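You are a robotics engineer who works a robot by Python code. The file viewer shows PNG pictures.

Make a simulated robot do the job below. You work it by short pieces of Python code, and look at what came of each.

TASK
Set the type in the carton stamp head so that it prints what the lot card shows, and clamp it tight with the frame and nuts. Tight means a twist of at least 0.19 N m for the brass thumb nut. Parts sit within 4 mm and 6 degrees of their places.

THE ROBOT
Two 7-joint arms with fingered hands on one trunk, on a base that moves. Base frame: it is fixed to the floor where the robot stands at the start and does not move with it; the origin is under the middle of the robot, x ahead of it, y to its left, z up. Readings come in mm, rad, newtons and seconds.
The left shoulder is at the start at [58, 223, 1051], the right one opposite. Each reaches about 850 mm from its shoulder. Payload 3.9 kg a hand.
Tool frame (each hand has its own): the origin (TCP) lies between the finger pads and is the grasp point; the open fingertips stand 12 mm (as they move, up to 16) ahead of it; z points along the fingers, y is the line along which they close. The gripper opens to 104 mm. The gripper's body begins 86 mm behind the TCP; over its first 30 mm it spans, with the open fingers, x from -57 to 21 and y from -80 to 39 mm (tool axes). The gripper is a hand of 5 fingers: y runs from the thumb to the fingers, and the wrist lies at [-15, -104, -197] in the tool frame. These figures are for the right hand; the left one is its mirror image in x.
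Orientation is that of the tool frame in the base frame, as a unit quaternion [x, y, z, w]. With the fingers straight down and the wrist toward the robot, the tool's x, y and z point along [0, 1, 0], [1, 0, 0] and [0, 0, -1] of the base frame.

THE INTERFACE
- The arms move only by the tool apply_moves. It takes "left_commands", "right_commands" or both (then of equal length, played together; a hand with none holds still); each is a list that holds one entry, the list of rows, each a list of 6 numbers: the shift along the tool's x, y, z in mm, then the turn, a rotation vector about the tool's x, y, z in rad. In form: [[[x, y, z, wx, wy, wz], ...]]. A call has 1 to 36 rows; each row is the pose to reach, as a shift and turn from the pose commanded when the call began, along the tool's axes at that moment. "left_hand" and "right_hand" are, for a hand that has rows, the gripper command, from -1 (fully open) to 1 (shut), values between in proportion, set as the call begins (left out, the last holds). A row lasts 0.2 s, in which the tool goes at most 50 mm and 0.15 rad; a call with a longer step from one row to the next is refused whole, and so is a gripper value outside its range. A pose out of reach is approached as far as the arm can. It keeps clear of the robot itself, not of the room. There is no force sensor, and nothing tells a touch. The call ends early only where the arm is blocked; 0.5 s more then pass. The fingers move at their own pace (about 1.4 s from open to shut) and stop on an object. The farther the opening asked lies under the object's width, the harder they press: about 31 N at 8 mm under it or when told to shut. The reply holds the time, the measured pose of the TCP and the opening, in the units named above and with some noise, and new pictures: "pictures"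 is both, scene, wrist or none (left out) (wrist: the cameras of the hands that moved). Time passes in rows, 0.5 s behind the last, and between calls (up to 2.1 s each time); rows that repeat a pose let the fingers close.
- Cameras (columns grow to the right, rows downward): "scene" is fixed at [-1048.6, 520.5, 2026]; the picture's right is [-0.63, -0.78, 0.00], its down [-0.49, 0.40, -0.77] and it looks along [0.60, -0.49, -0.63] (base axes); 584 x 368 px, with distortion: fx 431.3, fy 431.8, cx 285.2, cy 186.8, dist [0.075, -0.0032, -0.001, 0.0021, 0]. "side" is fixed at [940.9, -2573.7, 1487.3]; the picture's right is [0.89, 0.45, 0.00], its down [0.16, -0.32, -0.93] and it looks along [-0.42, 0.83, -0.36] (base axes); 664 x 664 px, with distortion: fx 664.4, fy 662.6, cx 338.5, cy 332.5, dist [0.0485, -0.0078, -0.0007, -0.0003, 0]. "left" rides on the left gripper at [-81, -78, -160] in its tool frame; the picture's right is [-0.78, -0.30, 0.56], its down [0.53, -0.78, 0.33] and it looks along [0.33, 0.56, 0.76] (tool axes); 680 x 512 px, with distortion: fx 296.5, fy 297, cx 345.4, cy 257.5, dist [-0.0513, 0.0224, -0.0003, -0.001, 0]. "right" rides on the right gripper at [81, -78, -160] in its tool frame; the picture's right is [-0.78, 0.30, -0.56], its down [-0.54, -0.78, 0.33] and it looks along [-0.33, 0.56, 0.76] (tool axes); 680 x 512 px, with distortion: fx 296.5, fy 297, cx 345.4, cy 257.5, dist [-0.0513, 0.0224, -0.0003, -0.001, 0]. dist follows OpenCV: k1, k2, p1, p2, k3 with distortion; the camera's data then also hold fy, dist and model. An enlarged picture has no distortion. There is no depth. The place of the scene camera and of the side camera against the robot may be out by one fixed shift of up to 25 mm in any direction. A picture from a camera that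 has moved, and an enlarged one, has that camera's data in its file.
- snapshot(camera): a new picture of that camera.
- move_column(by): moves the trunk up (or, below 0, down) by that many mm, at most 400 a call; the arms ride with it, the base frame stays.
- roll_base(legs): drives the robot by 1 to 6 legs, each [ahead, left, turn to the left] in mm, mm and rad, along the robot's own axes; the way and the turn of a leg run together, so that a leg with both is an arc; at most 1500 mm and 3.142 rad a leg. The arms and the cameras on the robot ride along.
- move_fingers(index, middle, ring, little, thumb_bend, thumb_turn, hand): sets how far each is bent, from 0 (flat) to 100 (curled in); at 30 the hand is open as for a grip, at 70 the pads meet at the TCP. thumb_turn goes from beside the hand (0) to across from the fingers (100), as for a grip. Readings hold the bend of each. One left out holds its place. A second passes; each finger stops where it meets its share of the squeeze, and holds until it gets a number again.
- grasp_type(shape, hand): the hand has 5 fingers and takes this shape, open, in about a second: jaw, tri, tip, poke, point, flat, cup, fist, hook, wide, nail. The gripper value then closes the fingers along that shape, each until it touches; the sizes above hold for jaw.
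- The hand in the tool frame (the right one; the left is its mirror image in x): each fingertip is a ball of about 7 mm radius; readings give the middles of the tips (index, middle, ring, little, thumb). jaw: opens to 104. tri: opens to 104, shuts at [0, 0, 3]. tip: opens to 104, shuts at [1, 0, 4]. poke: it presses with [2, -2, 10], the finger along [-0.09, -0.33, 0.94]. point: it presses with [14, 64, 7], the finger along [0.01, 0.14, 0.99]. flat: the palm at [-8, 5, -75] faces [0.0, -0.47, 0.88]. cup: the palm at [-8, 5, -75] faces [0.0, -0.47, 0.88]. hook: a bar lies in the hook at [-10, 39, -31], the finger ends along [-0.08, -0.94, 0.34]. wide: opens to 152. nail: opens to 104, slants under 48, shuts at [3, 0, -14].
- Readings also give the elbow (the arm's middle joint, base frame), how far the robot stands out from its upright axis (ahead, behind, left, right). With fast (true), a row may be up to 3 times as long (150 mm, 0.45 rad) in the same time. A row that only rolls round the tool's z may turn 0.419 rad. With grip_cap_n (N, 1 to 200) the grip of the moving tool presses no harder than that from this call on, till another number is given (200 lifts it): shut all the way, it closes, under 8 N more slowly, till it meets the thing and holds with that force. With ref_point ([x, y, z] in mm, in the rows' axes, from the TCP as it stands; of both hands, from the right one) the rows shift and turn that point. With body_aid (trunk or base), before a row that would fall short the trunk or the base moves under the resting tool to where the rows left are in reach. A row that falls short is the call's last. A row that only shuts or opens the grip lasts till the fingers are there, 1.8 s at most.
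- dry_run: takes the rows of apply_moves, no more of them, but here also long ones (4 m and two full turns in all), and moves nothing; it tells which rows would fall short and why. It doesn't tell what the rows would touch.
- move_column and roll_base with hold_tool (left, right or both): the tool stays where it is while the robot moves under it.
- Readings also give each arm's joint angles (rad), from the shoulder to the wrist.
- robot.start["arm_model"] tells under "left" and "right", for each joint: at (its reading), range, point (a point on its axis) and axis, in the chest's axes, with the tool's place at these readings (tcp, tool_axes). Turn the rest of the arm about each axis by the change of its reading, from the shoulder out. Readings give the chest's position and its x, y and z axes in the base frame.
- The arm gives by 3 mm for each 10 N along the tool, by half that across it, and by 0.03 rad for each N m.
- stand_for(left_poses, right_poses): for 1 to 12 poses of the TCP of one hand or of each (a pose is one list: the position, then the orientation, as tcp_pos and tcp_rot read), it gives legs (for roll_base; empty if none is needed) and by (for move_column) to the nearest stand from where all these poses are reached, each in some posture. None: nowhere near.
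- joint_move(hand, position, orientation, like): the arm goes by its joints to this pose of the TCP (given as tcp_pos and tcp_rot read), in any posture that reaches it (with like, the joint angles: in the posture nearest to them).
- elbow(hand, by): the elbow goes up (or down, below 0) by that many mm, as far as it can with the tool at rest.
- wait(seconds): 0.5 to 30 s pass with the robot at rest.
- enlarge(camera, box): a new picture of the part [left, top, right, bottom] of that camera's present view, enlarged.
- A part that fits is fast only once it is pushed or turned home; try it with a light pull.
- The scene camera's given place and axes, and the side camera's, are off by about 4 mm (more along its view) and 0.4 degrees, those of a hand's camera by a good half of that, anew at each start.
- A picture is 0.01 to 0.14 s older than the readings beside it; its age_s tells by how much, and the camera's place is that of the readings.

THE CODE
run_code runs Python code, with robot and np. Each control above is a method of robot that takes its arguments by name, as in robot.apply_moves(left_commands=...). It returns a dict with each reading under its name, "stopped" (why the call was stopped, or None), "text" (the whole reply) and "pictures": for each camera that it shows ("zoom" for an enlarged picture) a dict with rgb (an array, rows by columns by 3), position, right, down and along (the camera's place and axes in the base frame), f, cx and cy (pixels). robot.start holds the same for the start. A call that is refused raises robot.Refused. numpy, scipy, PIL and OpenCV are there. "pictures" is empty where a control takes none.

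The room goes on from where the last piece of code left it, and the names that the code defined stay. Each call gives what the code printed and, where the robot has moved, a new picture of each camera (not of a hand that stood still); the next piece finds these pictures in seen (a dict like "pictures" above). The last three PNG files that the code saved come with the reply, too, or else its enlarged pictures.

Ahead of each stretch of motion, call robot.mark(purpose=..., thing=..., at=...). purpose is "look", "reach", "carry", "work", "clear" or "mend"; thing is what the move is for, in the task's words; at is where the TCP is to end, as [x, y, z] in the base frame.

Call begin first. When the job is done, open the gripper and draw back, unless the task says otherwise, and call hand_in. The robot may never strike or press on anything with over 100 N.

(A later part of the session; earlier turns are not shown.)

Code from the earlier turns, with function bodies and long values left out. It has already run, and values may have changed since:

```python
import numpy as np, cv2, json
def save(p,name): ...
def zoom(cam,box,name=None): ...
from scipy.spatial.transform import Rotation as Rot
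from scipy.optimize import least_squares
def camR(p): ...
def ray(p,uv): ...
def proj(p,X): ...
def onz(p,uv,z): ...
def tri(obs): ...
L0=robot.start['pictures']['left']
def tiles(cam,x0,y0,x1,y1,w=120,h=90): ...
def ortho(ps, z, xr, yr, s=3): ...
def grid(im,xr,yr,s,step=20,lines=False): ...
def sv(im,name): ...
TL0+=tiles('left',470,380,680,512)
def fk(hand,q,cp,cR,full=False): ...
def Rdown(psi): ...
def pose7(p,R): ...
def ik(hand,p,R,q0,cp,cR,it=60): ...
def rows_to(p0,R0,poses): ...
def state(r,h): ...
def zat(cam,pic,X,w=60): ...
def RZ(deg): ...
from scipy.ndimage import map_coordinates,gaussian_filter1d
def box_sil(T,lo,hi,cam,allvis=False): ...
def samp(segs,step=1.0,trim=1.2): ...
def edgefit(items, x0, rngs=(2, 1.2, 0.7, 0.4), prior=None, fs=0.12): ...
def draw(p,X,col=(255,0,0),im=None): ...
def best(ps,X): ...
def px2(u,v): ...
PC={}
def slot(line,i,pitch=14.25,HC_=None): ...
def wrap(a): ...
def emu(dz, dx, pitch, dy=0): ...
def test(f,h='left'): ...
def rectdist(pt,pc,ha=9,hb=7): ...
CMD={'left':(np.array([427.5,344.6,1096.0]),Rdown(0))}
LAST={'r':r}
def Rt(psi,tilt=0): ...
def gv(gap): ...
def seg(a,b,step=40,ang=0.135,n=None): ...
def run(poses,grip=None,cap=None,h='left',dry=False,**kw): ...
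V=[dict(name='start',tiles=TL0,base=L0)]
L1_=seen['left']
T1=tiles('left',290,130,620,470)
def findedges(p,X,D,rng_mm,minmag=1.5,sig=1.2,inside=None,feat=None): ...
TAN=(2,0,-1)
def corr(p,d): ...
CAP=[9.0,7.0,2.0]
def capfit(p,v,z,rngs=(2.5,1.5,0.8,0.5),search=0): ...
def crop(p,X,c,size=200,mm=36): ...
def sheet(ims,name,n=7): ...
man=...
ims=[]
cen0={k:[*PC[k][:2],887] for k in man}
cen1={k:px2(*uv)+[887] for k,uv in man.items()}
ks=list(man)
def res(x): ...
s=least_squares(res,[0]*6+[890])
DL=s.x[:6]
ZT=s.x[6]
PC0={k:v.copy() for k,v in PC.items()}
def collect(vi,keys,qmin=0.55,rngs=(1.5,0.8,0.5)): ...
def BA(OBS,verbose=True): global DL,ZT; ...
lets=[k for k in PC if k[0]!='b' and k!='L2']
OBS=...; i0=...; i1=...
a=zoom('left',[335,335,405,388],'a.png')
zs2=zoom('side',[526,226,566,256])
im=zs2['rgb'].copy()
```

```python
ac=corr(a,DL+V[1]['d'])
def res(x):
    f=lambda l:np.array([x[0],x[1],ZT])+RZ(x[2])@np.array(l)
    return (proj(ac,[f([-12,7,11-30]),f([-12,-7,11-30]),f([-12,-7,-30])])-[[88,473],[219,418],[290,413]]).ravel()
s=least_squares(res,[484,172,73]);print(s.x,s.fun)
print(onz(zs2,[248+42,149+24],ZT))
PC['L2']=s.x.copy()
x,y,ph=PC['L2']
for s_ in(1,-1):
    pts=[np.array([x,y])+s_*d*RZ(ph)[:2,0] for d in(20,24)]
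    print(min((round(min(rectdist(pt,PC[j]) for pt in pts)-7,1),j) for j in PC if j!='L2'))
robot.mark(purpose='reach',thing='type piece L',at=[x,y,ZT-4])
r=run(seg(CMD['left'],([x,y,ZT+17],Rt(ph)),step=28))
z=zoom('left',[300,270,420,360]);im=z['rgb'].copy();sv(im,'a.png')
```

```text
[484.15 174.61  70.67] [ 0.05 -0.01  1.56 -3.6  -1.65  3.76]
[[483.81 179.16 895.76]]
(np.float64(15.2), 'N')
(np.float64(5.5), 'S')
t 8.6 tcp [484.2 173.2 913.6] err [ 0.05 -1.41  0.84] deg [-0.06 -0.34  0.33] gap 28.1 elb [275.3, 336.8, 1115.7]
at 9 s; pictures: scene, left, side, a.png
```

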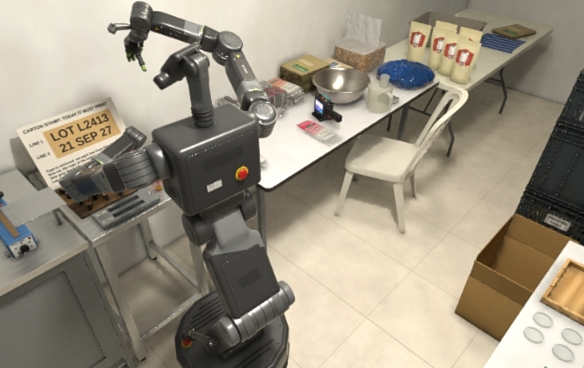

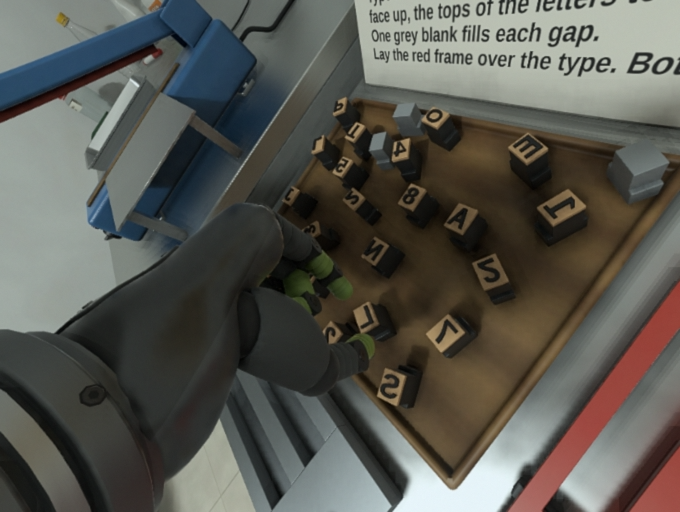

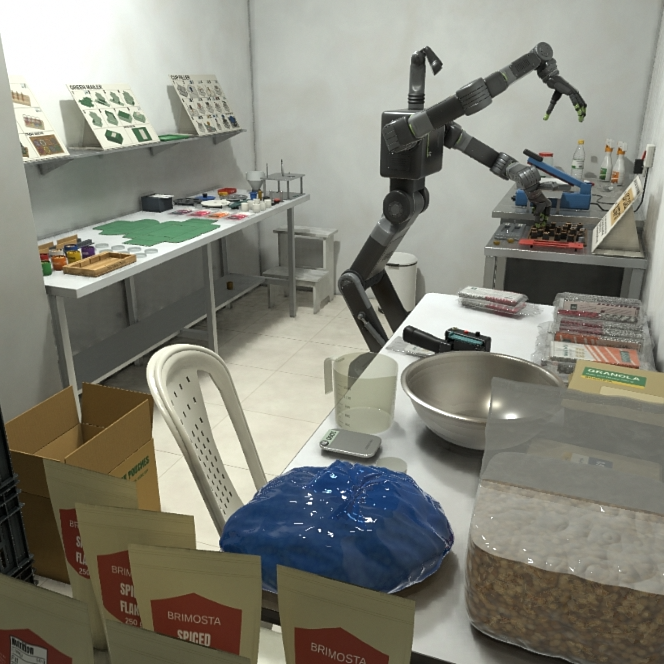

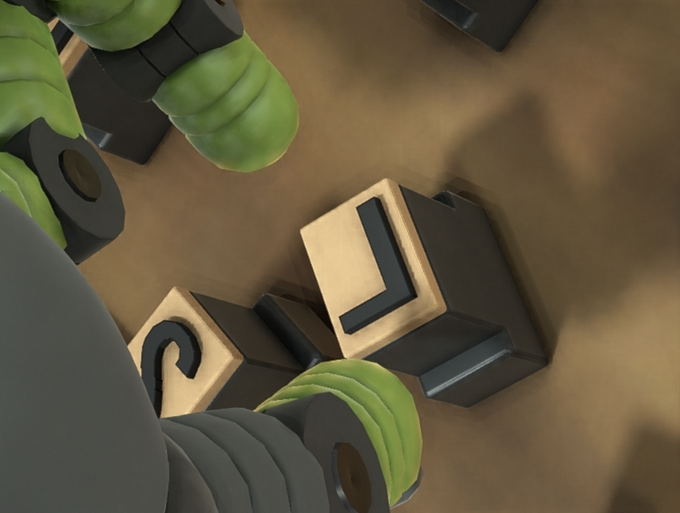

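```python
def newview(name,keys,extra=()):
    base=robot.snapshot(camera='left')['pictures']['left'];bc=corr(base,DL);T=[]
    pts=[[*PC[k][:2],ZT-5] for k in keys]+list(extra);uv=proj(bc,pts)
    todo=[u for u,X in zip(uv,pts) if 15<u[0]<665 and 15<u[1]<497 and (np.array(X)-bc['position'])@bc['along']>50]
    while todo:
        u=todo[0];near=[w for w in todo if abs(w[0]-u[0])<55 and abs(w[1]-u[1])<35]
        c=(np.max(near,0)+np.min(near,0))/2;x0=np.clip(c[0]-65,0,550);y0=np.clip(c[1]-49,0,414)
        T.append(zoom('left',[float(x0),float(y0),float(x0+130),float(y0+98)]))
        todo=[w for w in todo[1:] if not(abs(w[0]-x0-65)<40 and abs(w[1]-y0-49)<25)]
    V.append(dict(name=name,tiles=T,base=base,r=LAST['r']));return len(V)-1
vi=newview('hovL2b',['L2','S','7','2b','1a','E','A','8','N','O','4','2a','5','T','P','L1','b3','b1','b2'])
o2,i2=collect(vi,['L2','S','7','2b','1a','E','A','8','N','O','4','2a','5','T','P','L1'],0.5,rngs=(2.5,1.5,0.8,0.5))
for o in o2:o[2]['cap']=list(CAP)
print([(k,(f['x']-PC[k]).round(1).tolist(),round(f['q'],2)) for _,k,f in o2])
OBS+=o2;BA(OBS);print(PC['L2']);sheet(i2,'a.png')
zc=corr(z,DL+V[vi]['d']);im=z['rgb'].copy();p,R=state(r,'left')
for f in r['left_fingertips']:
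    X=p+R@f;u,w=proj(zc,X)[0];cv2.circle(im,(int(u),int(w)),int(7*z['f']/np.linalg.norm(X-z['position'])),(0,255,255),1)
sv(im,'b.png');print(r['left_fingertips'])
zs3=zoom('side',[526,212,566,252]);im=zs3['rgb'].copy()
off=np.array([-42,-23.5])
for k,v in PC.items():
    u,w=proj(zs3,[v[0],v[1],ZT])[0]+off;cv2.circle(im,(int(u),int(w)),2,(255,0,0),-1)
for f in r['left_fingertips']:
    X=p+R@f;u,w=proj(zs3,X)[0]+off;cv2.circle(im,(int(u),int(w)),int(7*zs3['f']/np.linalg.norm(X-zs3['position'])),(0,255,255),1)
sv(im,'c.png')
```

```text
[('L2', [-0.1, -0.2, 0.3], np.float64(0.88)), ('S', [-0.3, 0.0, -0.1], np.float64(0.95)), ('7', [-0.2, 0.0, -0.1], np.float64(0.94)), ('2b', [-0.0, 0.1, -0.1], np.float64(1.0)), ('1a', [0.0, 0.1, 0.1], np.float64(0.96)), ('E', [-0.0, 0.1, 0.2], np.float64(1.0)), ('A', [-0.1, 0.1, -0.0], np.float64(1.0)), ('8', [-0.1, 0.3, -0.3], np.float64(1.0)), ('N', [-0.2, 0.3, 0.1], np.float64(0.62)), ('O', [-0.1, 0.2, 0.0], np.float64(0.99)), ('4', [-0.1, 0.3, -0.1], np.float64(1.0)), ('2a', [-0.2, 0.3, -0.3], np.float64(0.86)), ('5', [-0.2, 0.4, -0.0], np.float64(0.95)), ('T', [-0.1, 0.3, -0.2], np.float64(0.97)), ('P', [-0.1, 0.4, -0.1], np.float64(0.74)), ('L1', [-0.2, 0.5, 0.0], np.float64(0.62))]
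DL [ 0.46 -1.64  0.24 -1.26  1.43  1.38] ZT 896.47 cap [8.95 6.88 2.59] rms 0.052 sd [1.64 1.26 2.04 2.32 1.65 3.01 2.69] 
 [[ 0.01 -0.02 -0.03 -1.25  0.86  0.28]
 [-0.06 -0.12 -0.14 -0.03 -1.41  0.46]
 [ 0.06  0.11  0.19  0.97  0.5  -0.57]]
[484.53 174.61  70.86]
[[-0.6, 20.6, 4.5], [8.7, -3.9, -47.5], [24.8, -7.0, -55.5], [35.3, -7.3, -61.2], [0.2, -20.4, 3.1]]
at 9 s; pictures: a.png, b.png, c.png
```

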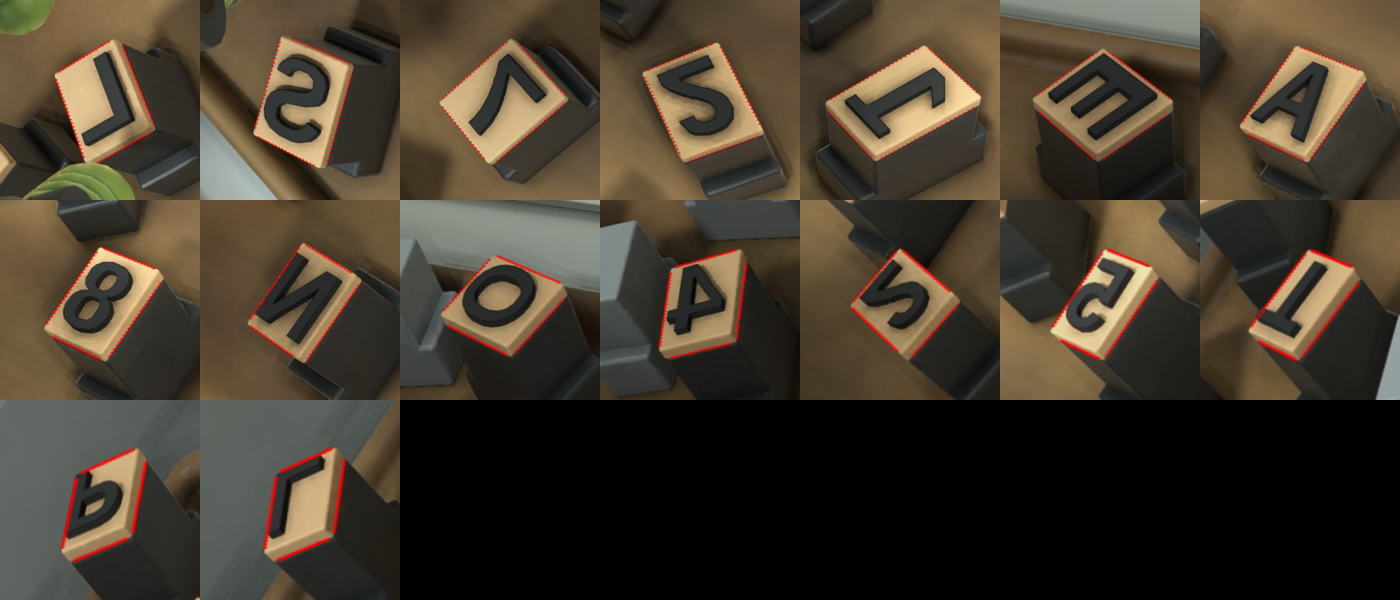

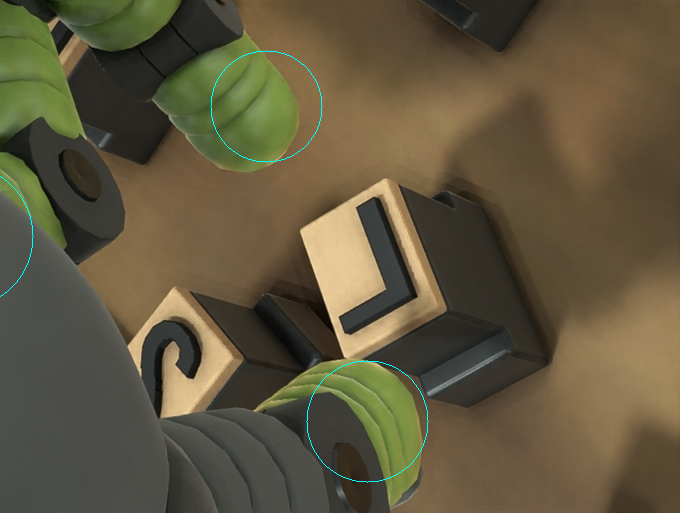

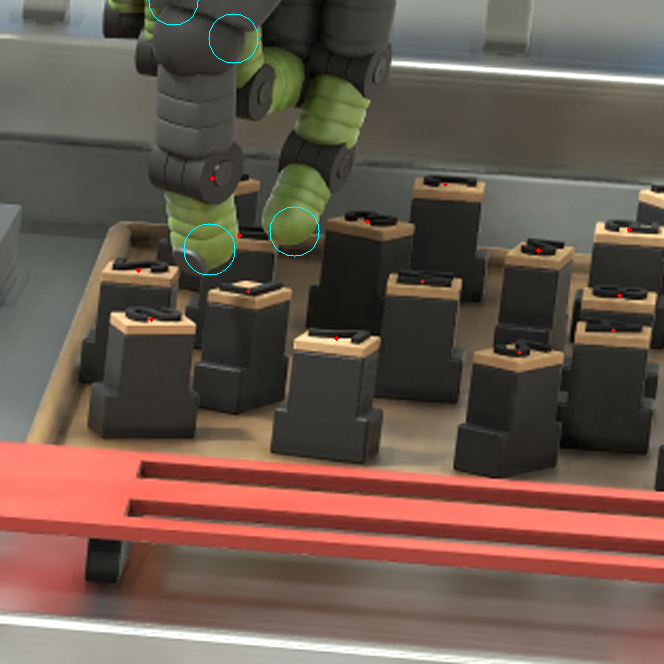

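```python
V[2]['tiles']+=tiles('left',210,380,420,512)
def vt(vi): return [corr(p,DL+V[vi].get('d',0)) for p in V[vi]['tiles']]
xr=(290,440);yr=(60,340)
sv(grid(ortho(vt(0),884,xr,yr,4),xr,yr,4),'a.png');sv(grid(ortho(vt(2),884,xr,yr,4),xr,yr,4),'b.png')
```

```text
at 9 s; pictures: a.png, b.png
```

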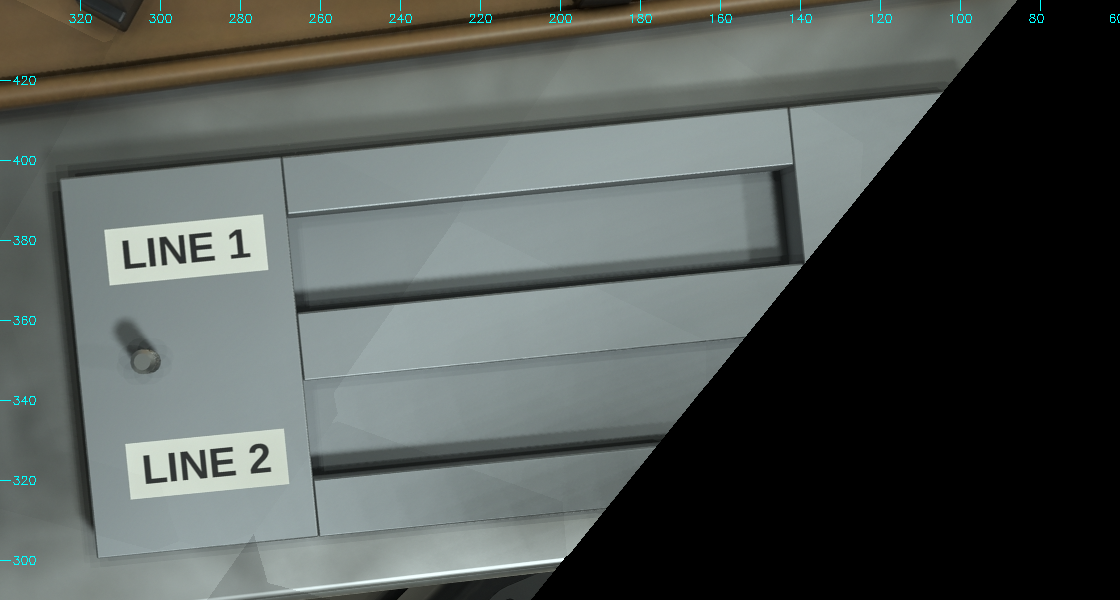

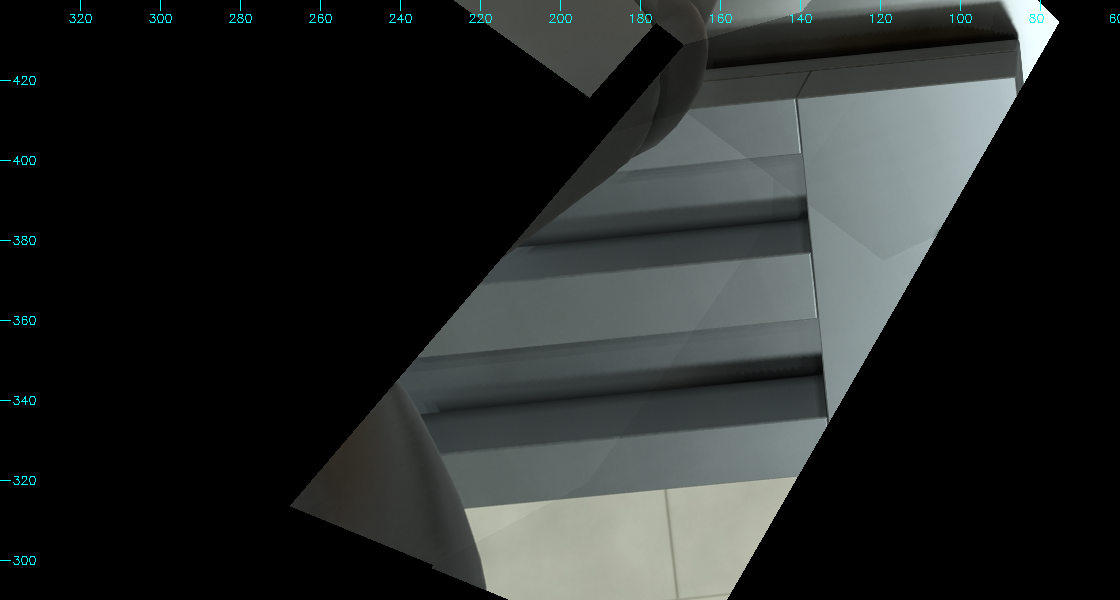

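```python
# head model: local a toward the wall, b to the left
HD=dict(hl=63.9,ci=8.4,co=33.6,hw=47.7,HL=120.5)
def headsegs(d=HD):
    hl,ci,co,hw,HL=[d[k] for k in('hl','ci','co','hw','HL')]
    S=[]
    for a_ in(ci,co,-ci,-co): S.append(((a_,-hl,0),(a_,hl,0)))
    for a_ in(hw,-hw): S.append(((a_,-HL,0),(a_,HL,0)))
    for b_ in(hl,-hl): S.append(((-hw,b_,0),(hw,b_,0)))
    for b_ in(HL,-HL): S.append(((-hw,b_,0),(hw,b_,0)))
    return S
def headpts(d,n=60):
    Pm=[];Dm=[]
    for A,B in headsegs(d):
        A=np.array(A);B=np.array(B)
        for t in np.linspace(0.03,0.97,n):Pm.append(A+(B-A)*t);Dm.append((B-A)/np.linalg.norm(B-A))
    return np.array(Pm),np.array(Dm)
def hfn(x):
    Pm,Dm=headpts(dict(zip(HD,x[4:])));R=RZ(x[3]);return Pm@R.T+x[:3],Dm@R.T
x0=np.r_[360.0,202.0,881.1,5.63,list(HD.values())]
ps=[p for p in vt(0)+vt(2) if (lambda uv:((uv>0)&(uv<[680,513])).all(1).sum()>10)(proj(p,hfn(x0)[0]))]
x,q=edgefit([(p,hfn) for p in ps],x0,rngs=(1.5,0.9,0.6,0.4));print(x,q,len(ps))
HEAD=x[:4].copy();HD.update(dict(zip(HD,x[4:])))
def ovl(ps,z,xr,yr,s,X):
    im=grid(ortho(ps,z,xr,yr,s),xr,yr,s)
    for P_ in X: cv2.circle(im,(int((yr[1]-P_[1])*s*8),int((xr[1]-P_[0])*s*8)),8,(255,0,0),-1,cv2.LINE_AA,3)
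    return im
sv(ovl(vt(0),x[2],xr,yr,5,hfn(x)[0]),'a.png');sv(ovl(vt(2),x[2],xr,yr,5,hfn(x)[0]),'b.png')
```

```text
[359.76 201.43 880.72   5.64  64.28   8.5   33.6   47.95 120.09] {'n': 1051, 'med': 0.036, 'inl': 0.95} 15
at 9 s; pictures: a.png, b.png
```

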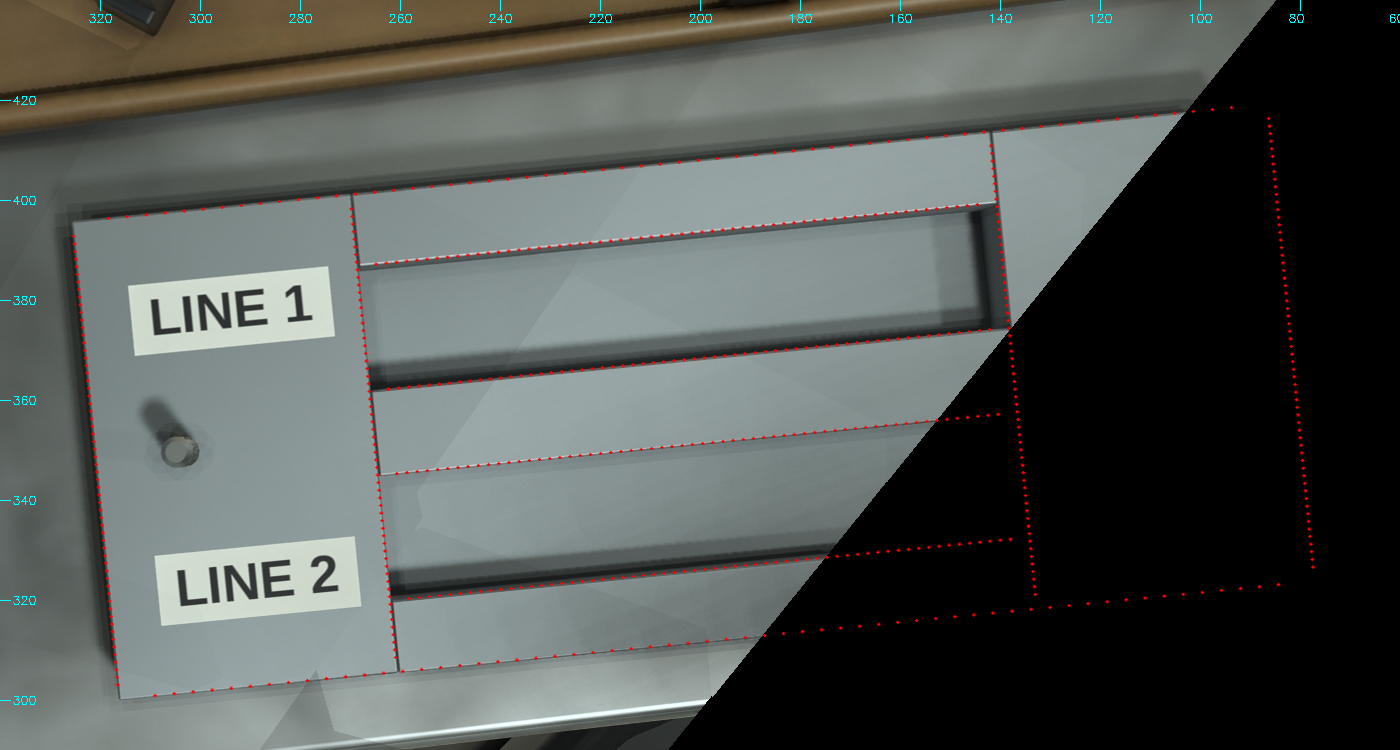

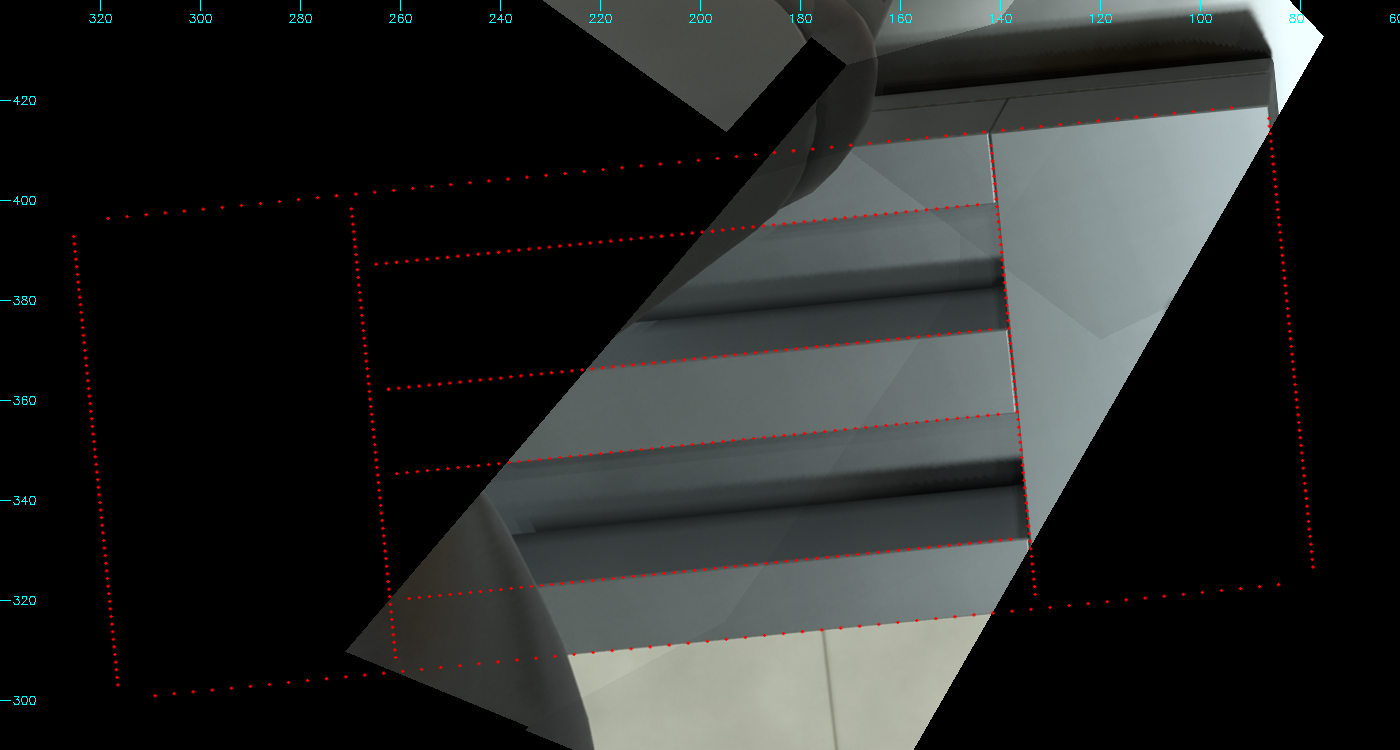

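```python
def H2W(a,b,z=0): return HEAD[:3]+RZ(HEAD[3])@np.array([a,b,z],float)
def W2H(X): return (np.array(X)-HEAD[:3])@RZ(HEAD[3])
LA={1:21.05,2:-21.05}
def slotb(i): return (i-4)*14.2
def arc(pa,psa,ta,pb,psb,tb,zc,step=40,ang=7.8,ease=True):
    # level flight at height zc between two poses, yaw run in the given sense
    pa=np.array(pa,float);pb=np.array(pb,float)
    D=np.linalg.norm((pb-pa)[:2]);A=np.hypot(psb-psa,tb-ta)
    n=max(2,int(np.ceil(max(D/step,A/ang)))+1)
    w=np.ones(n);w[0]=w[-1]=0.5;ts=np.cumsum(w)/w.sum()
    return [(np.r_[(pa+(pb-pa)*t)[:2],zc],Rt(psa+(psb-psa)*t,ta+(tb-ta)*t)) for t in ts]
x,y,ph=PC['L2'];g=np.array([x,y+1.3,890.0])
r=run(seg(CMD['left'],(g,Rt(ph-0.2)),n=2))
r=run([CMD['left']],grip=1,cap=12);print(r['left_fingertips'])
zg=zoom('left',[300,275,410,358],'a.png');zoom('side',[526,212,566,252],'b.png')
```

```text
t 9.5 tcp [485.  173.4 891. ] err [ 0.47 -2.51  1.  ] deg [-0.09  0.13 -0.24] gap 28.1 elb [268.7, 335.2, 1105.6]  
t 11.1 tcp [485.  173.5 891.4] err [ 0.47 -2.41  1.4 ] deg [ 0.02  0.11 -0.24] gap 17.0 elb [268.7, 335.2, 1105.6]  
[[-1.1, 13.0, 2.9], [9.2, -3.0, -53.1], [25.1, -7.3, -60.5], [36.5, -7.0, -66.7], [0.3, -13.9, 1.7]]
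at 11 s; pictures: scene, left, side, a.png, b.png
```

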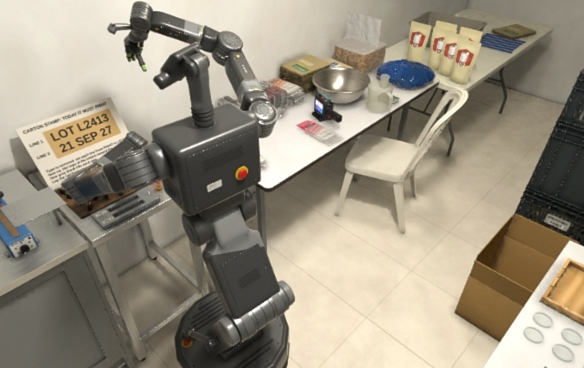

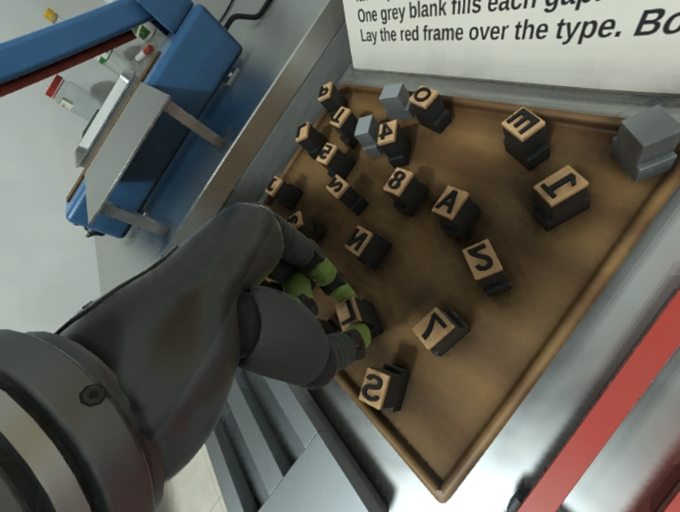

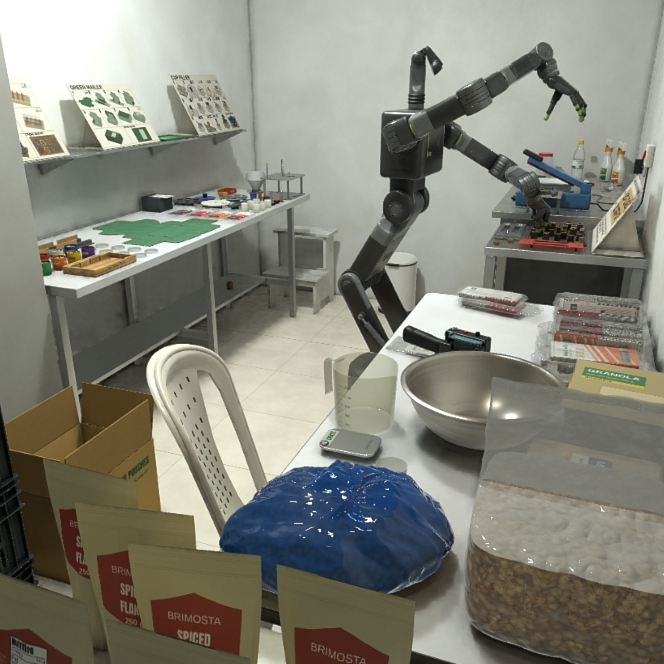

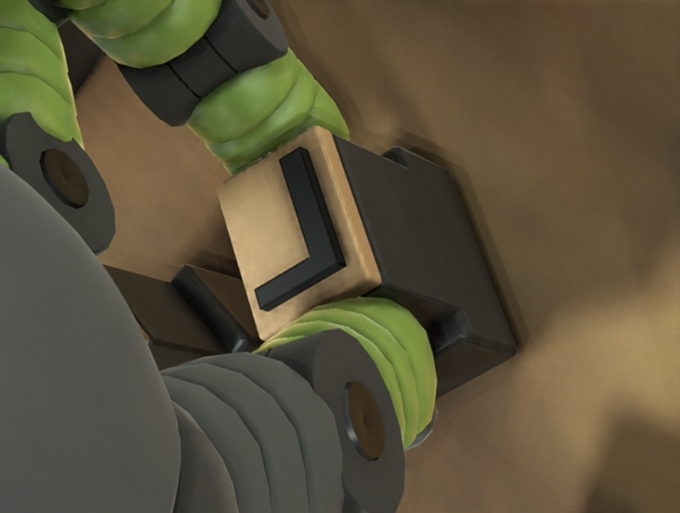

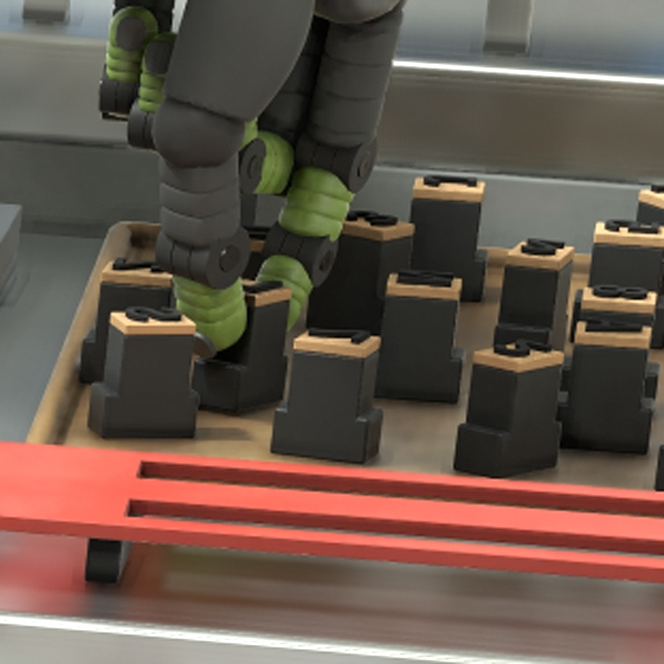

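```python
PD=np.array([8.95,6.88,11.95,18.9,29.9,2.59])  # ha,hb,fa,shoulder depth,H,cap
def boxes(d,blank=False):
    ha,hb,fa,sd,H,cp=d
    return [(np.array([-ha,-hb,-cp]),np.array([ha,hb,0.])),(np.array([-ha,-hb,-sd]),np.array([ha,hb,-cp])),(np.array([-fa,-hb,-H]),np.array([fa,hb,-sd]))]
def hitbox(c,Pm,lo,hi,tmax=None):
    d=Pm-c;t0=(lo-c)/d;t1=(hi-c)/d;a=np.minimum(t0,t1).max(1);b=np.maximum(t0,t1).min(1)
    return (a<b)&(b>0)&((a<tmax) if tmax else True)
def capsule_hit(cam,X,caps):
    d=X-cam;L=np.linalg.norm(d,axis=1);d=d/L[:,None];hit=np.zeros(len(X),bool)
    for A,B,rad in caps:
        for t in np.linspace(0,1,12):
            C=np.array(A)+(np.array(B)-A)*t;s_=d@(C-cam)
            hit|=(np.linalg.norm(np.cross(d,C-cam),axis=1)<rad)&(s_<L+rad*0.3)
    return hit
def thumbcaps(r,h='left'):
    p,R=state(r,h);t=np.array(r[h+'_fingertips'][4]);f=lambda v:p+R@(t+v)
    return [(f([0,-1,-1]),f([0,-10,-18]),10.0),(f([0,-10,-18]),f([0,-16,-45]),13),(f([0,-16,-45]),f([0,-20,-80]),21)]
def piece_model(R,t,cam,d=None,caps=(),others=(),blank=False,step=0.8):
    d=PD if d is None else d;bx=boxes(d);c=R.T@(cam-t);PP=[];DD=[];KK=[];II=[]
    if blank: bx=[(np.r_[bx[1][0]],np.r_[bx[0][1]]),bx[2]]
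    for bi,(lo,hi) in enumerate(bx):
        Pm,Dm=samp(box_sil((R,t),lo,hi,cam),step=step,trim=1.0)
        n=np.cross(Dm,Pm-c);n/=np.linalg.norm(n,axis=1)[:,None];n*=np.sign(((Pm-(lo+hi)/2)*n).sum(1))[:,None]
        keep=np.ones(len(Pm),bool)
        if bi>0 or blank:
            for j,(l2,h2) in enumerate(bx):
                if j!=bi: keep&=~hitbox(c,Pm+0.4*n,l2,h2)
        X=Pm@R.T+t
        if caps: keep&=~capsule_hit(cam,X,caps)
        for R2,t2,d2 in others:
            for l2,h2 in boxes(d2): keep&=~hitbox(R2.T@(cam-t2),(X+0.5*n@R.T-t2)@R2,l2-0.3,h2+0.3,tmax=None if bi>0 or blank else 1.0)
        PP.append(Pm[keep]);DD.append(Dm[keep]);KK.append(np.full(keep.sum(),bi+(1 if blank else 0)));II.append((Pm-2*n)[keep])
    return [np.concatenate(a) for a in(PP,DD,KK,II)]
def piece_edges(p,R,t,M,rg):
    Pm,Dm,K,I=M;X=Pm@R.T+t;D=Dm@R.T;I=I@R.T+t
    e,n,ok,sc=findedges(p,X,D,rg,minmag=1.0,inside=I)
    e2,n2,ok2,_=findedges(p,X,D,rg,minmag=5,inside=I,feat=TAN)
    m=K==0;e[m]=e2[m];ok[m]=ok2[m]
    return e,n,ok,sc
def resize_pts(Pm,d0,d):
    Q=Pm.copy()
    for ax,idx,sg in[(0,0,0),(0,2,0),(1,1,0),(2,3,-1),(2,4,-1),(2,5,-1)]:
        m=np.abs(np.abs(Pm[:,ax])-d0[idx])<1e-6;Q[m,ax]=np.sign(Pm[m,ax])*d[idx]
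    return Q
data=[];ims=[]
for vi_,ks_ in[(0,['S','7','2b','L1','N','A','E','1a','U','2c']),(1,['1a','E','2b','7','A','8','S']),(2,['L2','7','2b','A','8','E','1a','N'])]:
    for k in ks_:
        p=best(vt(vi_),[*PC[k][:2],ZT-14]);R=RZ(PC[k][2]);t=np.r_[PC[k][:2],ZT];M=piece_model(R,t,p['position'])
        e,n,ok,sc=piece_edges(p,R,t,M,0.7);data.append((p,R,t,M[0][ok],e[ok],n[ok],sc))
        ims.append(crop(p,M[0]@R.T+t,t-[0,0,14],size=280,mm=46))
def res(d): return np.concatenate([((proj(p,resize_pts(Pm,PD,d)@R.T+t)-e)*n).sum(1)/sc for p,R,t,Pm,e,n,sc in data])
s=least_squares(res,PD,loss='cauchy',f_scale=0.1);print(s.x,np.median(np.abs(s.fun)));PD=s.x.copy()
sheet(ims[:20],'a.png',5)
```

```text
[ 8.94  6.86 11.85 18.57 29.42  2.62] 0.0513397215762966
at 11 s; pictures: a.png
```

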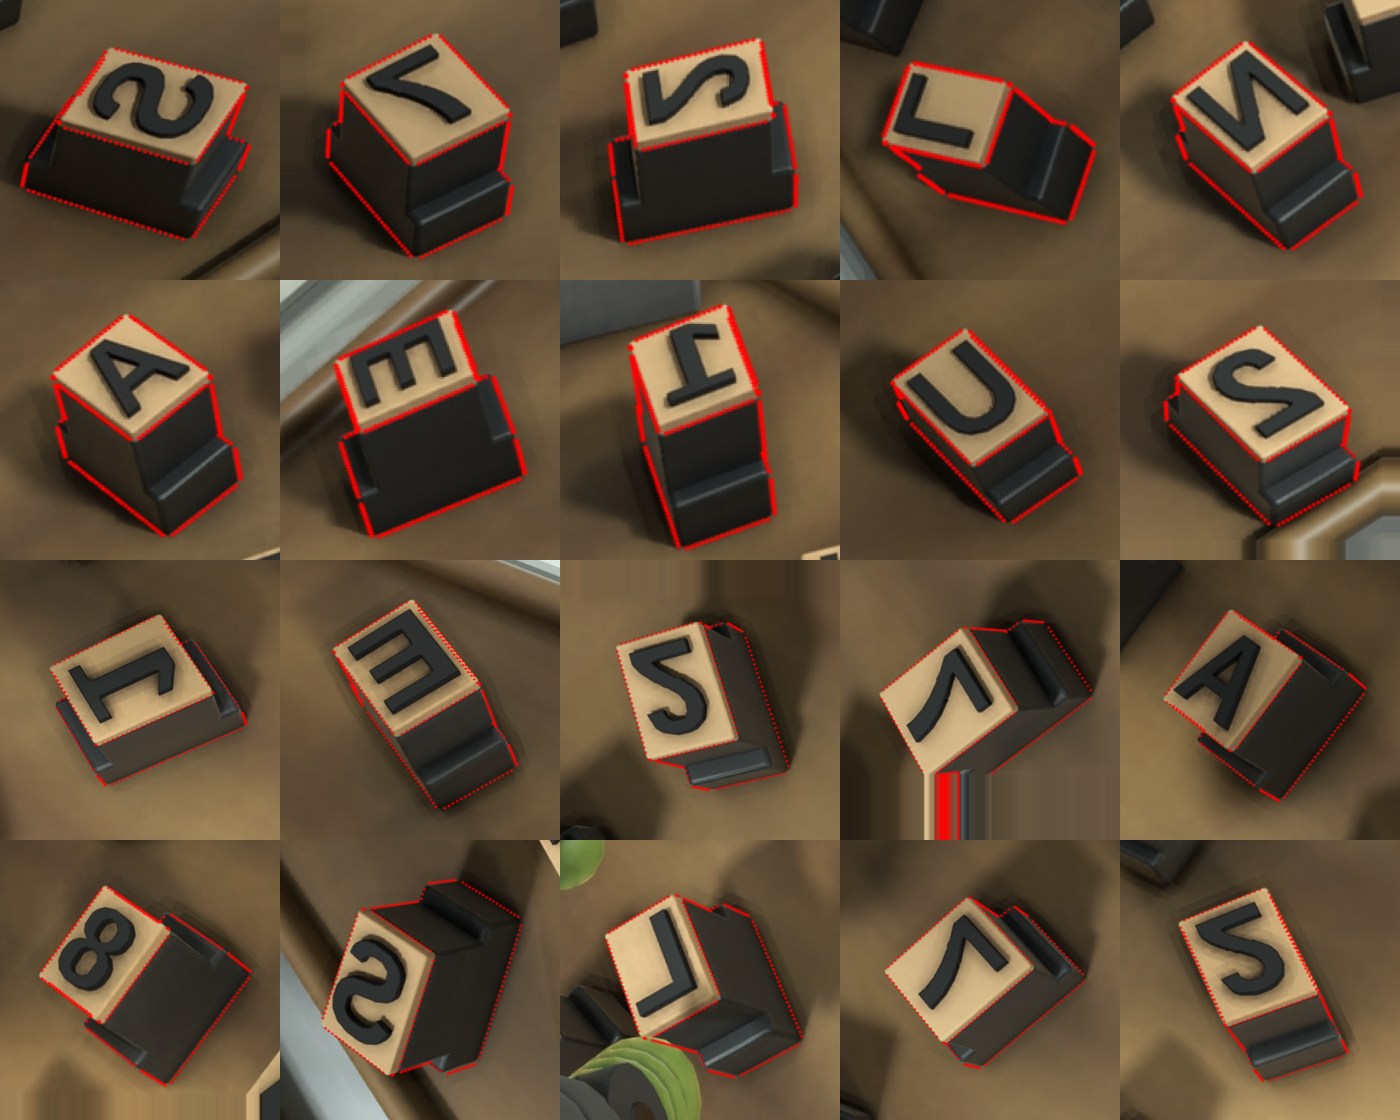

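```python
def fit6(p,R,t,d=None,caps=(),others=(),blank=False,rngs=(1.6,1.0,0.6,0.4),sig=(3,3,3,3,3,3),R_pr=None,t_pr=None):
    # pose of one piece; priors in the piece's own axes: mm, mm, mm, deg, deg, deg
    R_pr=R if R_pr is None else R_pr;t_pr=t if t_pr is None else t_pr;piv=np.array([0,0,-8.])
    def pose(x):
        Rn=R_pr@cv2.Rodrigues(np.radians(x[3:]))[0];return Rn,t_pr+R_pr@(x[:3]+piv)-Rn@piv
    x=np.zeros(6);x[3:]=np.degrees(Rot.from_matrix(R_pr.T@R).as_rotvec());x[:3]=R_pr.T@(t+R@piv-t_pr)-piv
    for rg in rngs:
        R,t=pose(x);M=piece_model(R,t,p['position'],d,caps,others,blank);e,n,ok,sc=piece_edges(p,R,t,M,rg);fs=max(0.08,rg*0.2)
        def res(x):
            R,t=pose(x);r=(((proj(p,M[0]@R.T+t)-e)*n).sum(1)/sc)[ok]
            return np.r_[np.sign(r)*np.sqrt(np.log1p((r/fs)**2))*fs/0.2,x/np.array(sig)]
        s=least_squares(res,x);x=s.x
    R,t=pose(x);r=(((proj(p,M[0]@R.T+t)-e)*n).sum(1)/sc)
    sd=np.sqrt(np.diag(np.linalg.inv(s.jac.T@s.jac)))
    return dict(R=R,t=t,x=x,q=float((ok&(np.abs(r)<0.15)).mean()),n=len(r),X=M[0]@R.T+t,sd=sd,good=ok&(np.abs(r)<0.15))
ZF=ZT-PD[4];ims=[]
BD=PD.copy();BD[3:5]-=3.0
for k in['b3','b2','b1']:
    x=np.r_[PC[k],BD[4]]
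    for rg in(2.5,1.5,0.8,0.5):
        d=PD.copy();d[4]=x[3];d[3]=PD[3]-(PD[4]-x[3]);R=RZ(x[2]);t=np.r_[x[:2],ZF+x[3]];data=[]
        for vi_ in(0,1,2):
            p=best(vt(vi_),t-[0,0,12]);oth=[(RZ(PC[j][2]),np.r_[PC[j][:2],ZT-(3 if j[0]=='b' else 0)],PD) for j in PC if j!=k and np.linalg.norm(PC[j][:2]-x[:2])<70]
            M=piece_model(R,t,p['position'],d,others=oth,blank=True);e,n,ok,sc=piece_edges(p,R,t,M,rg);data.append((p,M[0][ok],e[ok],n[ok],sc))
        def res(y):
            d2=PD.copy();d2[4]=y[3];d2[3]=PD[3]-(PD[4]-y[3])
            return np.concatenate([((proj(p,resize_pts(Pm,d,d2)@RZ(y[2]).T+np.r_[y[:2],ZF+y[3]])-e)*n).sum(1)/sc for p,Pm,e,n,sc in data])
        s=least_squares(res,x,loss='cauchy',f_scale=max(0.1,rg*0.25));x=s.x
    print(k,x,np.median(np.abs(s.fun)));PC[k]=x[:3].copy();BD=d.copy()
    ims+=[crop(p,Pm@R.T+t,t-[0,0,12],size=280,mm=46) for p,Pm,e,n,sc in data]
zgc=corr(zg,DL);f=fit6(zgc,RZ(PC['L2'][2]),np.r_[PC['L2'][:2],ZT],caps=thumbcaps(r),sig=(2,2,0.3,3,3,3))
print(f['x'],f['q'],f['n'],f['sd']);ims.append(crop(zgc,f['X'],f['t']-[0,0,14],280,46));sheet(ims,'a.png',5)
p,R=state(r,'left');INH=(R.T@f['R'],R.T@(f['t']-p));print(INH)
```

```text
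b3 [651.54 116.9   57.96  26.26] 0.09716584062223846
b2 [595.95 282.82  32.68  26.26] 0.060344753954359426
b1 [630.85 282.39 112.12  26.12] 0.06782422213259694
[-1.31 -0.51  0.06 -0.23  1.73 -0.56] 0.9026548672566371 113 [0.16 0.13 0.28 0.14 0.33 0.31]
(array([[-0.  ,  1.  ,  0.01],
       [ 1.  ,  0.  ,  0.03],
       [ 0.03,  0.01, -1.  ]]), array([ 0.34, -0.18, -5.12]))
at 11 s; pictures: a.png
```

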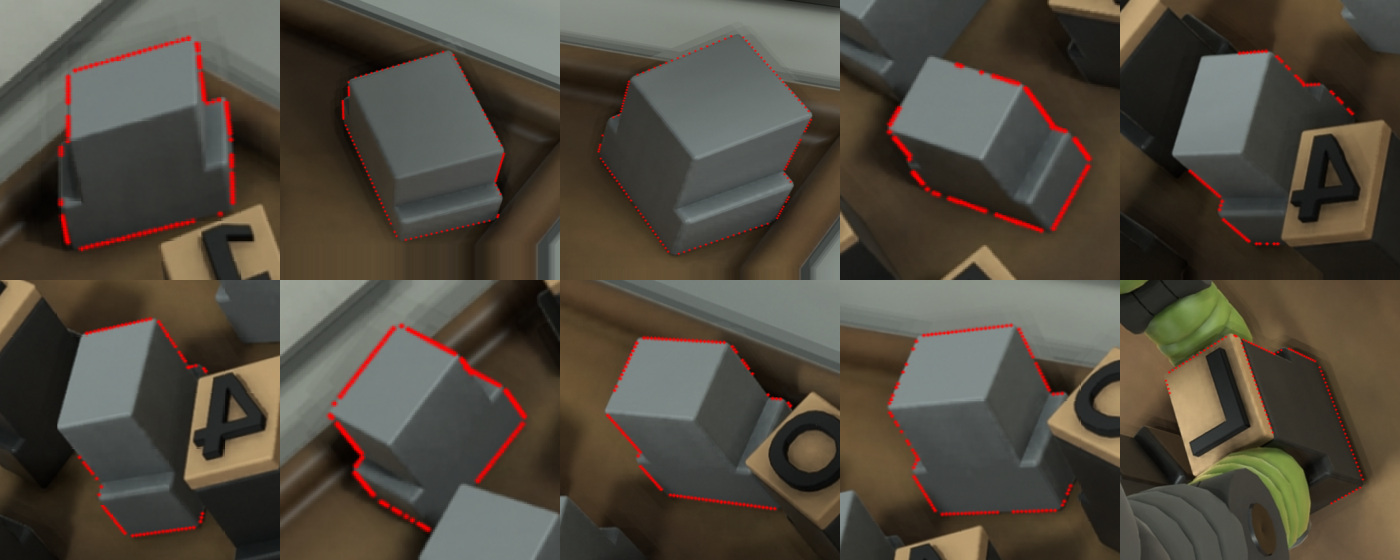

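```python
ZC=931.0
tgt=H2W(LA[1],slotb(0)+1.0,3+24.3);robot.mark(purpose='carry',thing='type piece L',at=[float(v) for v in H2W(LA[1],slotb(0),-11+24.3)])
c=CMD['left'][0];bias=np.array([0,-1.2,1.0]);g=tgt-bias
poses=[(c+[0,0,12],CMD['left'][1]),(np.r_[c[:2],ZC-2],CMD['left'][1])]+arc(c,ph-0.2,0,g,HEAD[3],0,ZC)+[(g+[0,0,8],Rt(HEAD[3])),(g,Rt(HEAD[3]))]
print(run(poses,dry=True));r=run(poses)
zh=zoom('left',[295,270,425,368],'a.png')
```

```text
every row is in reach
t 14.3 tcp [385.2 148.1 908.2] err [-0.99 -1.06  1.18] deg [-0.32 -0.02 -0.05] gap 16.8 elb [230.8, 444.0, 1175.2]
at 14 s; pictures: scene, left, side, a.png
```

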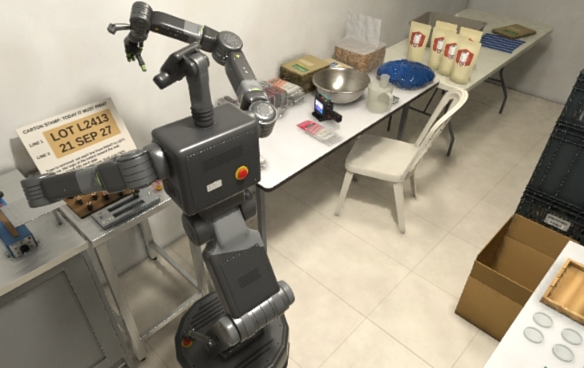

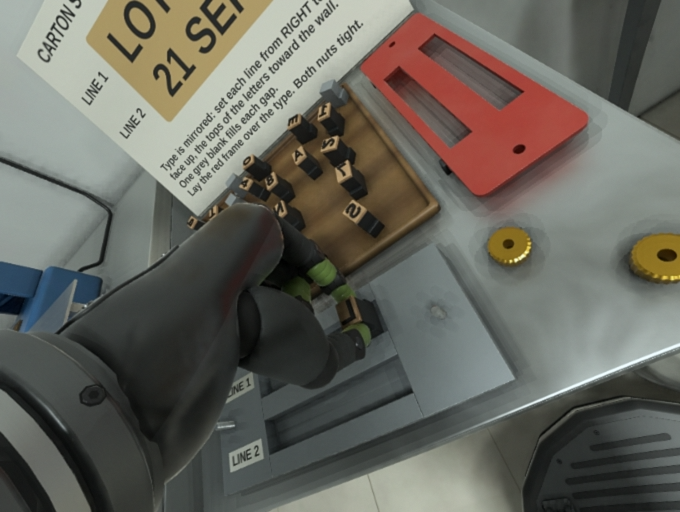

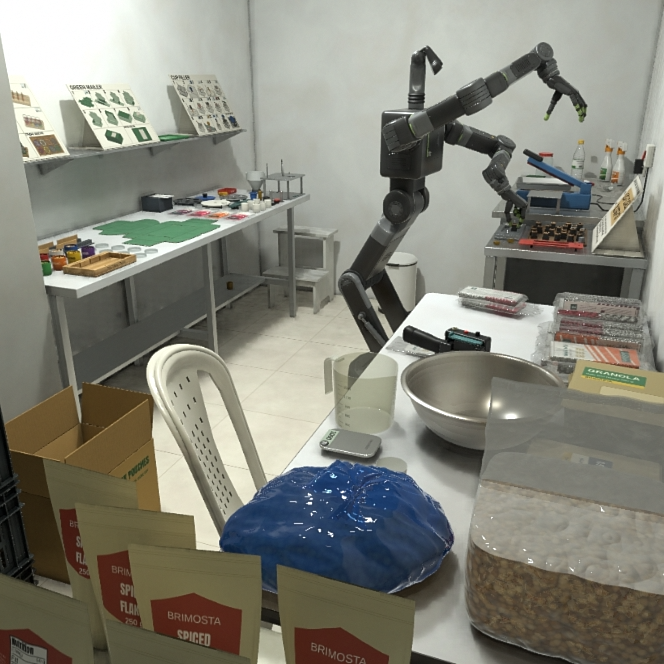

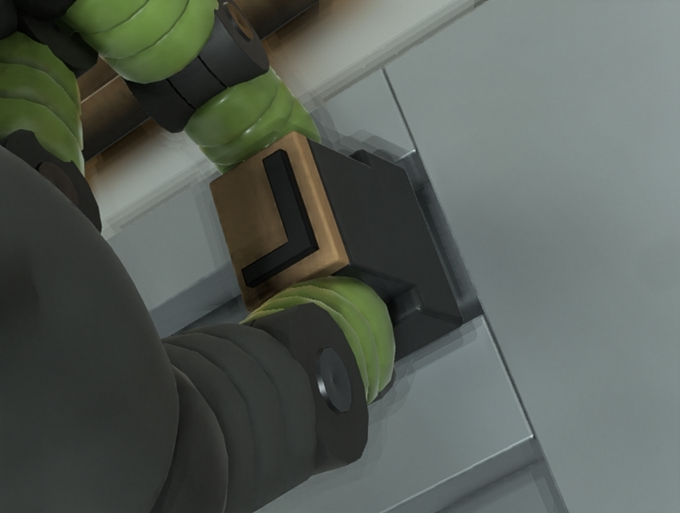

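```python
def handcaps(r,h='left'):
    p,R=state(r,h);t=np.array(r[h+'_fingertips'][0]);f=lambda v:p+R@np.array(v,float)
    return thumbcaps(r,h)+[(f(t),f(t+[0,22,-28]),11),(f(t+[0,22,-28]),f([0,35,-80]),14),(f([10,-3,-52]),f([12,28,-30]),14),(f([25,-5,-58]),f([28,25,-36]),14),(f([0,-10,-80]),f([15,20,-80]),32),(f([0,-30,-90]),f([10,-70,-150]),38)]
PLACED={}
def occl(cam,X,objs,m=0.8):
    hit=np.zeros(len(X),bool)
    for R2,t2,d2 in objs:
        for l2,h2 in boxes(d2): hit|=hitbox(R2.T@(cam-t2),(X-t2)@R2,l2-m,h2+m,tmax=1.0)
    return hit
def headobs(p,caps,objs,rg,n=110):
    Pm,Dm=headpts(HD,n);R=RZ(HEAD[3]);X=Pm@R.T+HEAD[:3];uv=proj(p,X)
    k=((uv>6)&(uv<[674,507])).all(1)&((X-p['position'])@p['along']>20);Pm,Dm,X=Pm[k],Dm[k],X[k]
    if len(X)<8: return None
    k=~capsule_hit(p['position'],X,caps)&~occl(p['position'],X,objs);Pm,Dm,X=Pm[k],Dm[k],X[k]
    if len(X)<8: return None
    e,n_,ok,sc=findedges(p,X,Dm@R.T,rg,minmag=1.2)
    return Pm[ok],e[ok],n_[ok],sc
def fitview(raws,caps,objs,d0=None,rngs=(1.5,0.9,0.5,0.35),sig=(0.5,0.5,0.5,2,2,2)):
    d=np.zeros(6) if d0 is None else d0;R=RZ(HEAD[3])
    for rg in rngs:
        O=[(p,headobs(corr(p,DL+d),caps,objs,rg)) for p in raws];O=[(p,o) for p,o in O if o is not None];fs=max(0.08,rg*0.2)
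        def rr(d): return np.concatenate([((proj(corr(p,DL+d),Pm@R.T+HEAD[:3])-e)*n).sum(1)/sc for p,(Pm,e,n,sc) in O])
        def res(d):
            r=rr(d);return np.r_[np.sign(r)*np.sqrt(np.log1p((r/fs)**2))*fs/0.4,d/np.array(sig)]
        d=least_squares(res,d).x
    r=rr(d);return d,O,(len(r),round(float((np.abs(r)<0.15).mean()),2))
vi=newview('pl0',['S','7','2b','1a','E','A','8','N','O','b3'])
V[vi]['tiles']+=[zh]+tiles('left',215,240,520,500,w=140,h=105)
p,R=state(r,'left');held=(R@INH[0],p+R@INH[1],PD)
d,O,q=fitview(V[vi]['tiles'],handcaps(r),[held],rngs=(2.5,1.5,0.9,0.5,0.35),sig=(1,1,1,3,3,3));print(d,q);V[vi]['d']=d
zc=corr(zh,DL+d);Pm=headpts(HD,110)[0]
im=draw(zc,Pm@RZ(HEAD[3]).T+HEAD[:3],(0,255,255))
Rtool=camR(zc)@camR(corr(zh,DL)).T
Rp=Rtool@held[0];tp=zc['position']+Rtool@(held[1]-corr(zh,DL)['position'])
f=fit6(zc,Rp,tp,caps=thumbcaps(r),sig=(0.3,1,0.3,3,3,3));print(f['x'],f['q'],f['sd'])
sv(draw(zc,f['X'],im=im),'a.png')
foot=f['t']+f['R']@[0,0,-PD[4]];print('foot in head',W2H(foot),'rot',np.degrees(Rot.from_matrix(RZ(HEAD[3]).T@f['R']).as_rotvec()))
o3,i3=collect(vi,['S','7','2b','1a','E','A','8','O'],0.5,rngs=(2.5,1.5,0.8,0.5));print([(k,(f_['x']-PC[k]).round(1).tolist(),round(f_['q'],2)) for _,k,f_ in o3])
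```

```text
[-0.61 -0.02  0.45  0.59 -2.54 -3.33] (808, 0.81)
[ 0. -0. -0. -0. -0. -0.] 0.10714285714285714 [0.27 0.31 0.29 1.74 2.26 2.75]
foot in head [ 19.75 -54.71   3.42] rot [-0.67  1.56  0.01]
[('S', [-0.2, 0.2, -0.1], np.float64(0.95)), ('7', [-0.0, 0.3, 0.1], np.float64(0.96)), ('2b', [-0.1, 0.5, 0.3], np.float64(0.97)), ('1a', [-0.0, 0.5, 0.2], np.float64(0.92)), ('E', [-0.1, 0.5, 0.4], np.float64(0.54)), ('A', [-0.2, 0.4, 0.1], np.float64(0.94)), ('8', [-0.2, 0.3, 0.0], np.float64(0.9)), ('O', [-0.4, 0.4, 0.5], np.float64(0.69))]
at 14 s; pictures: a.png
```

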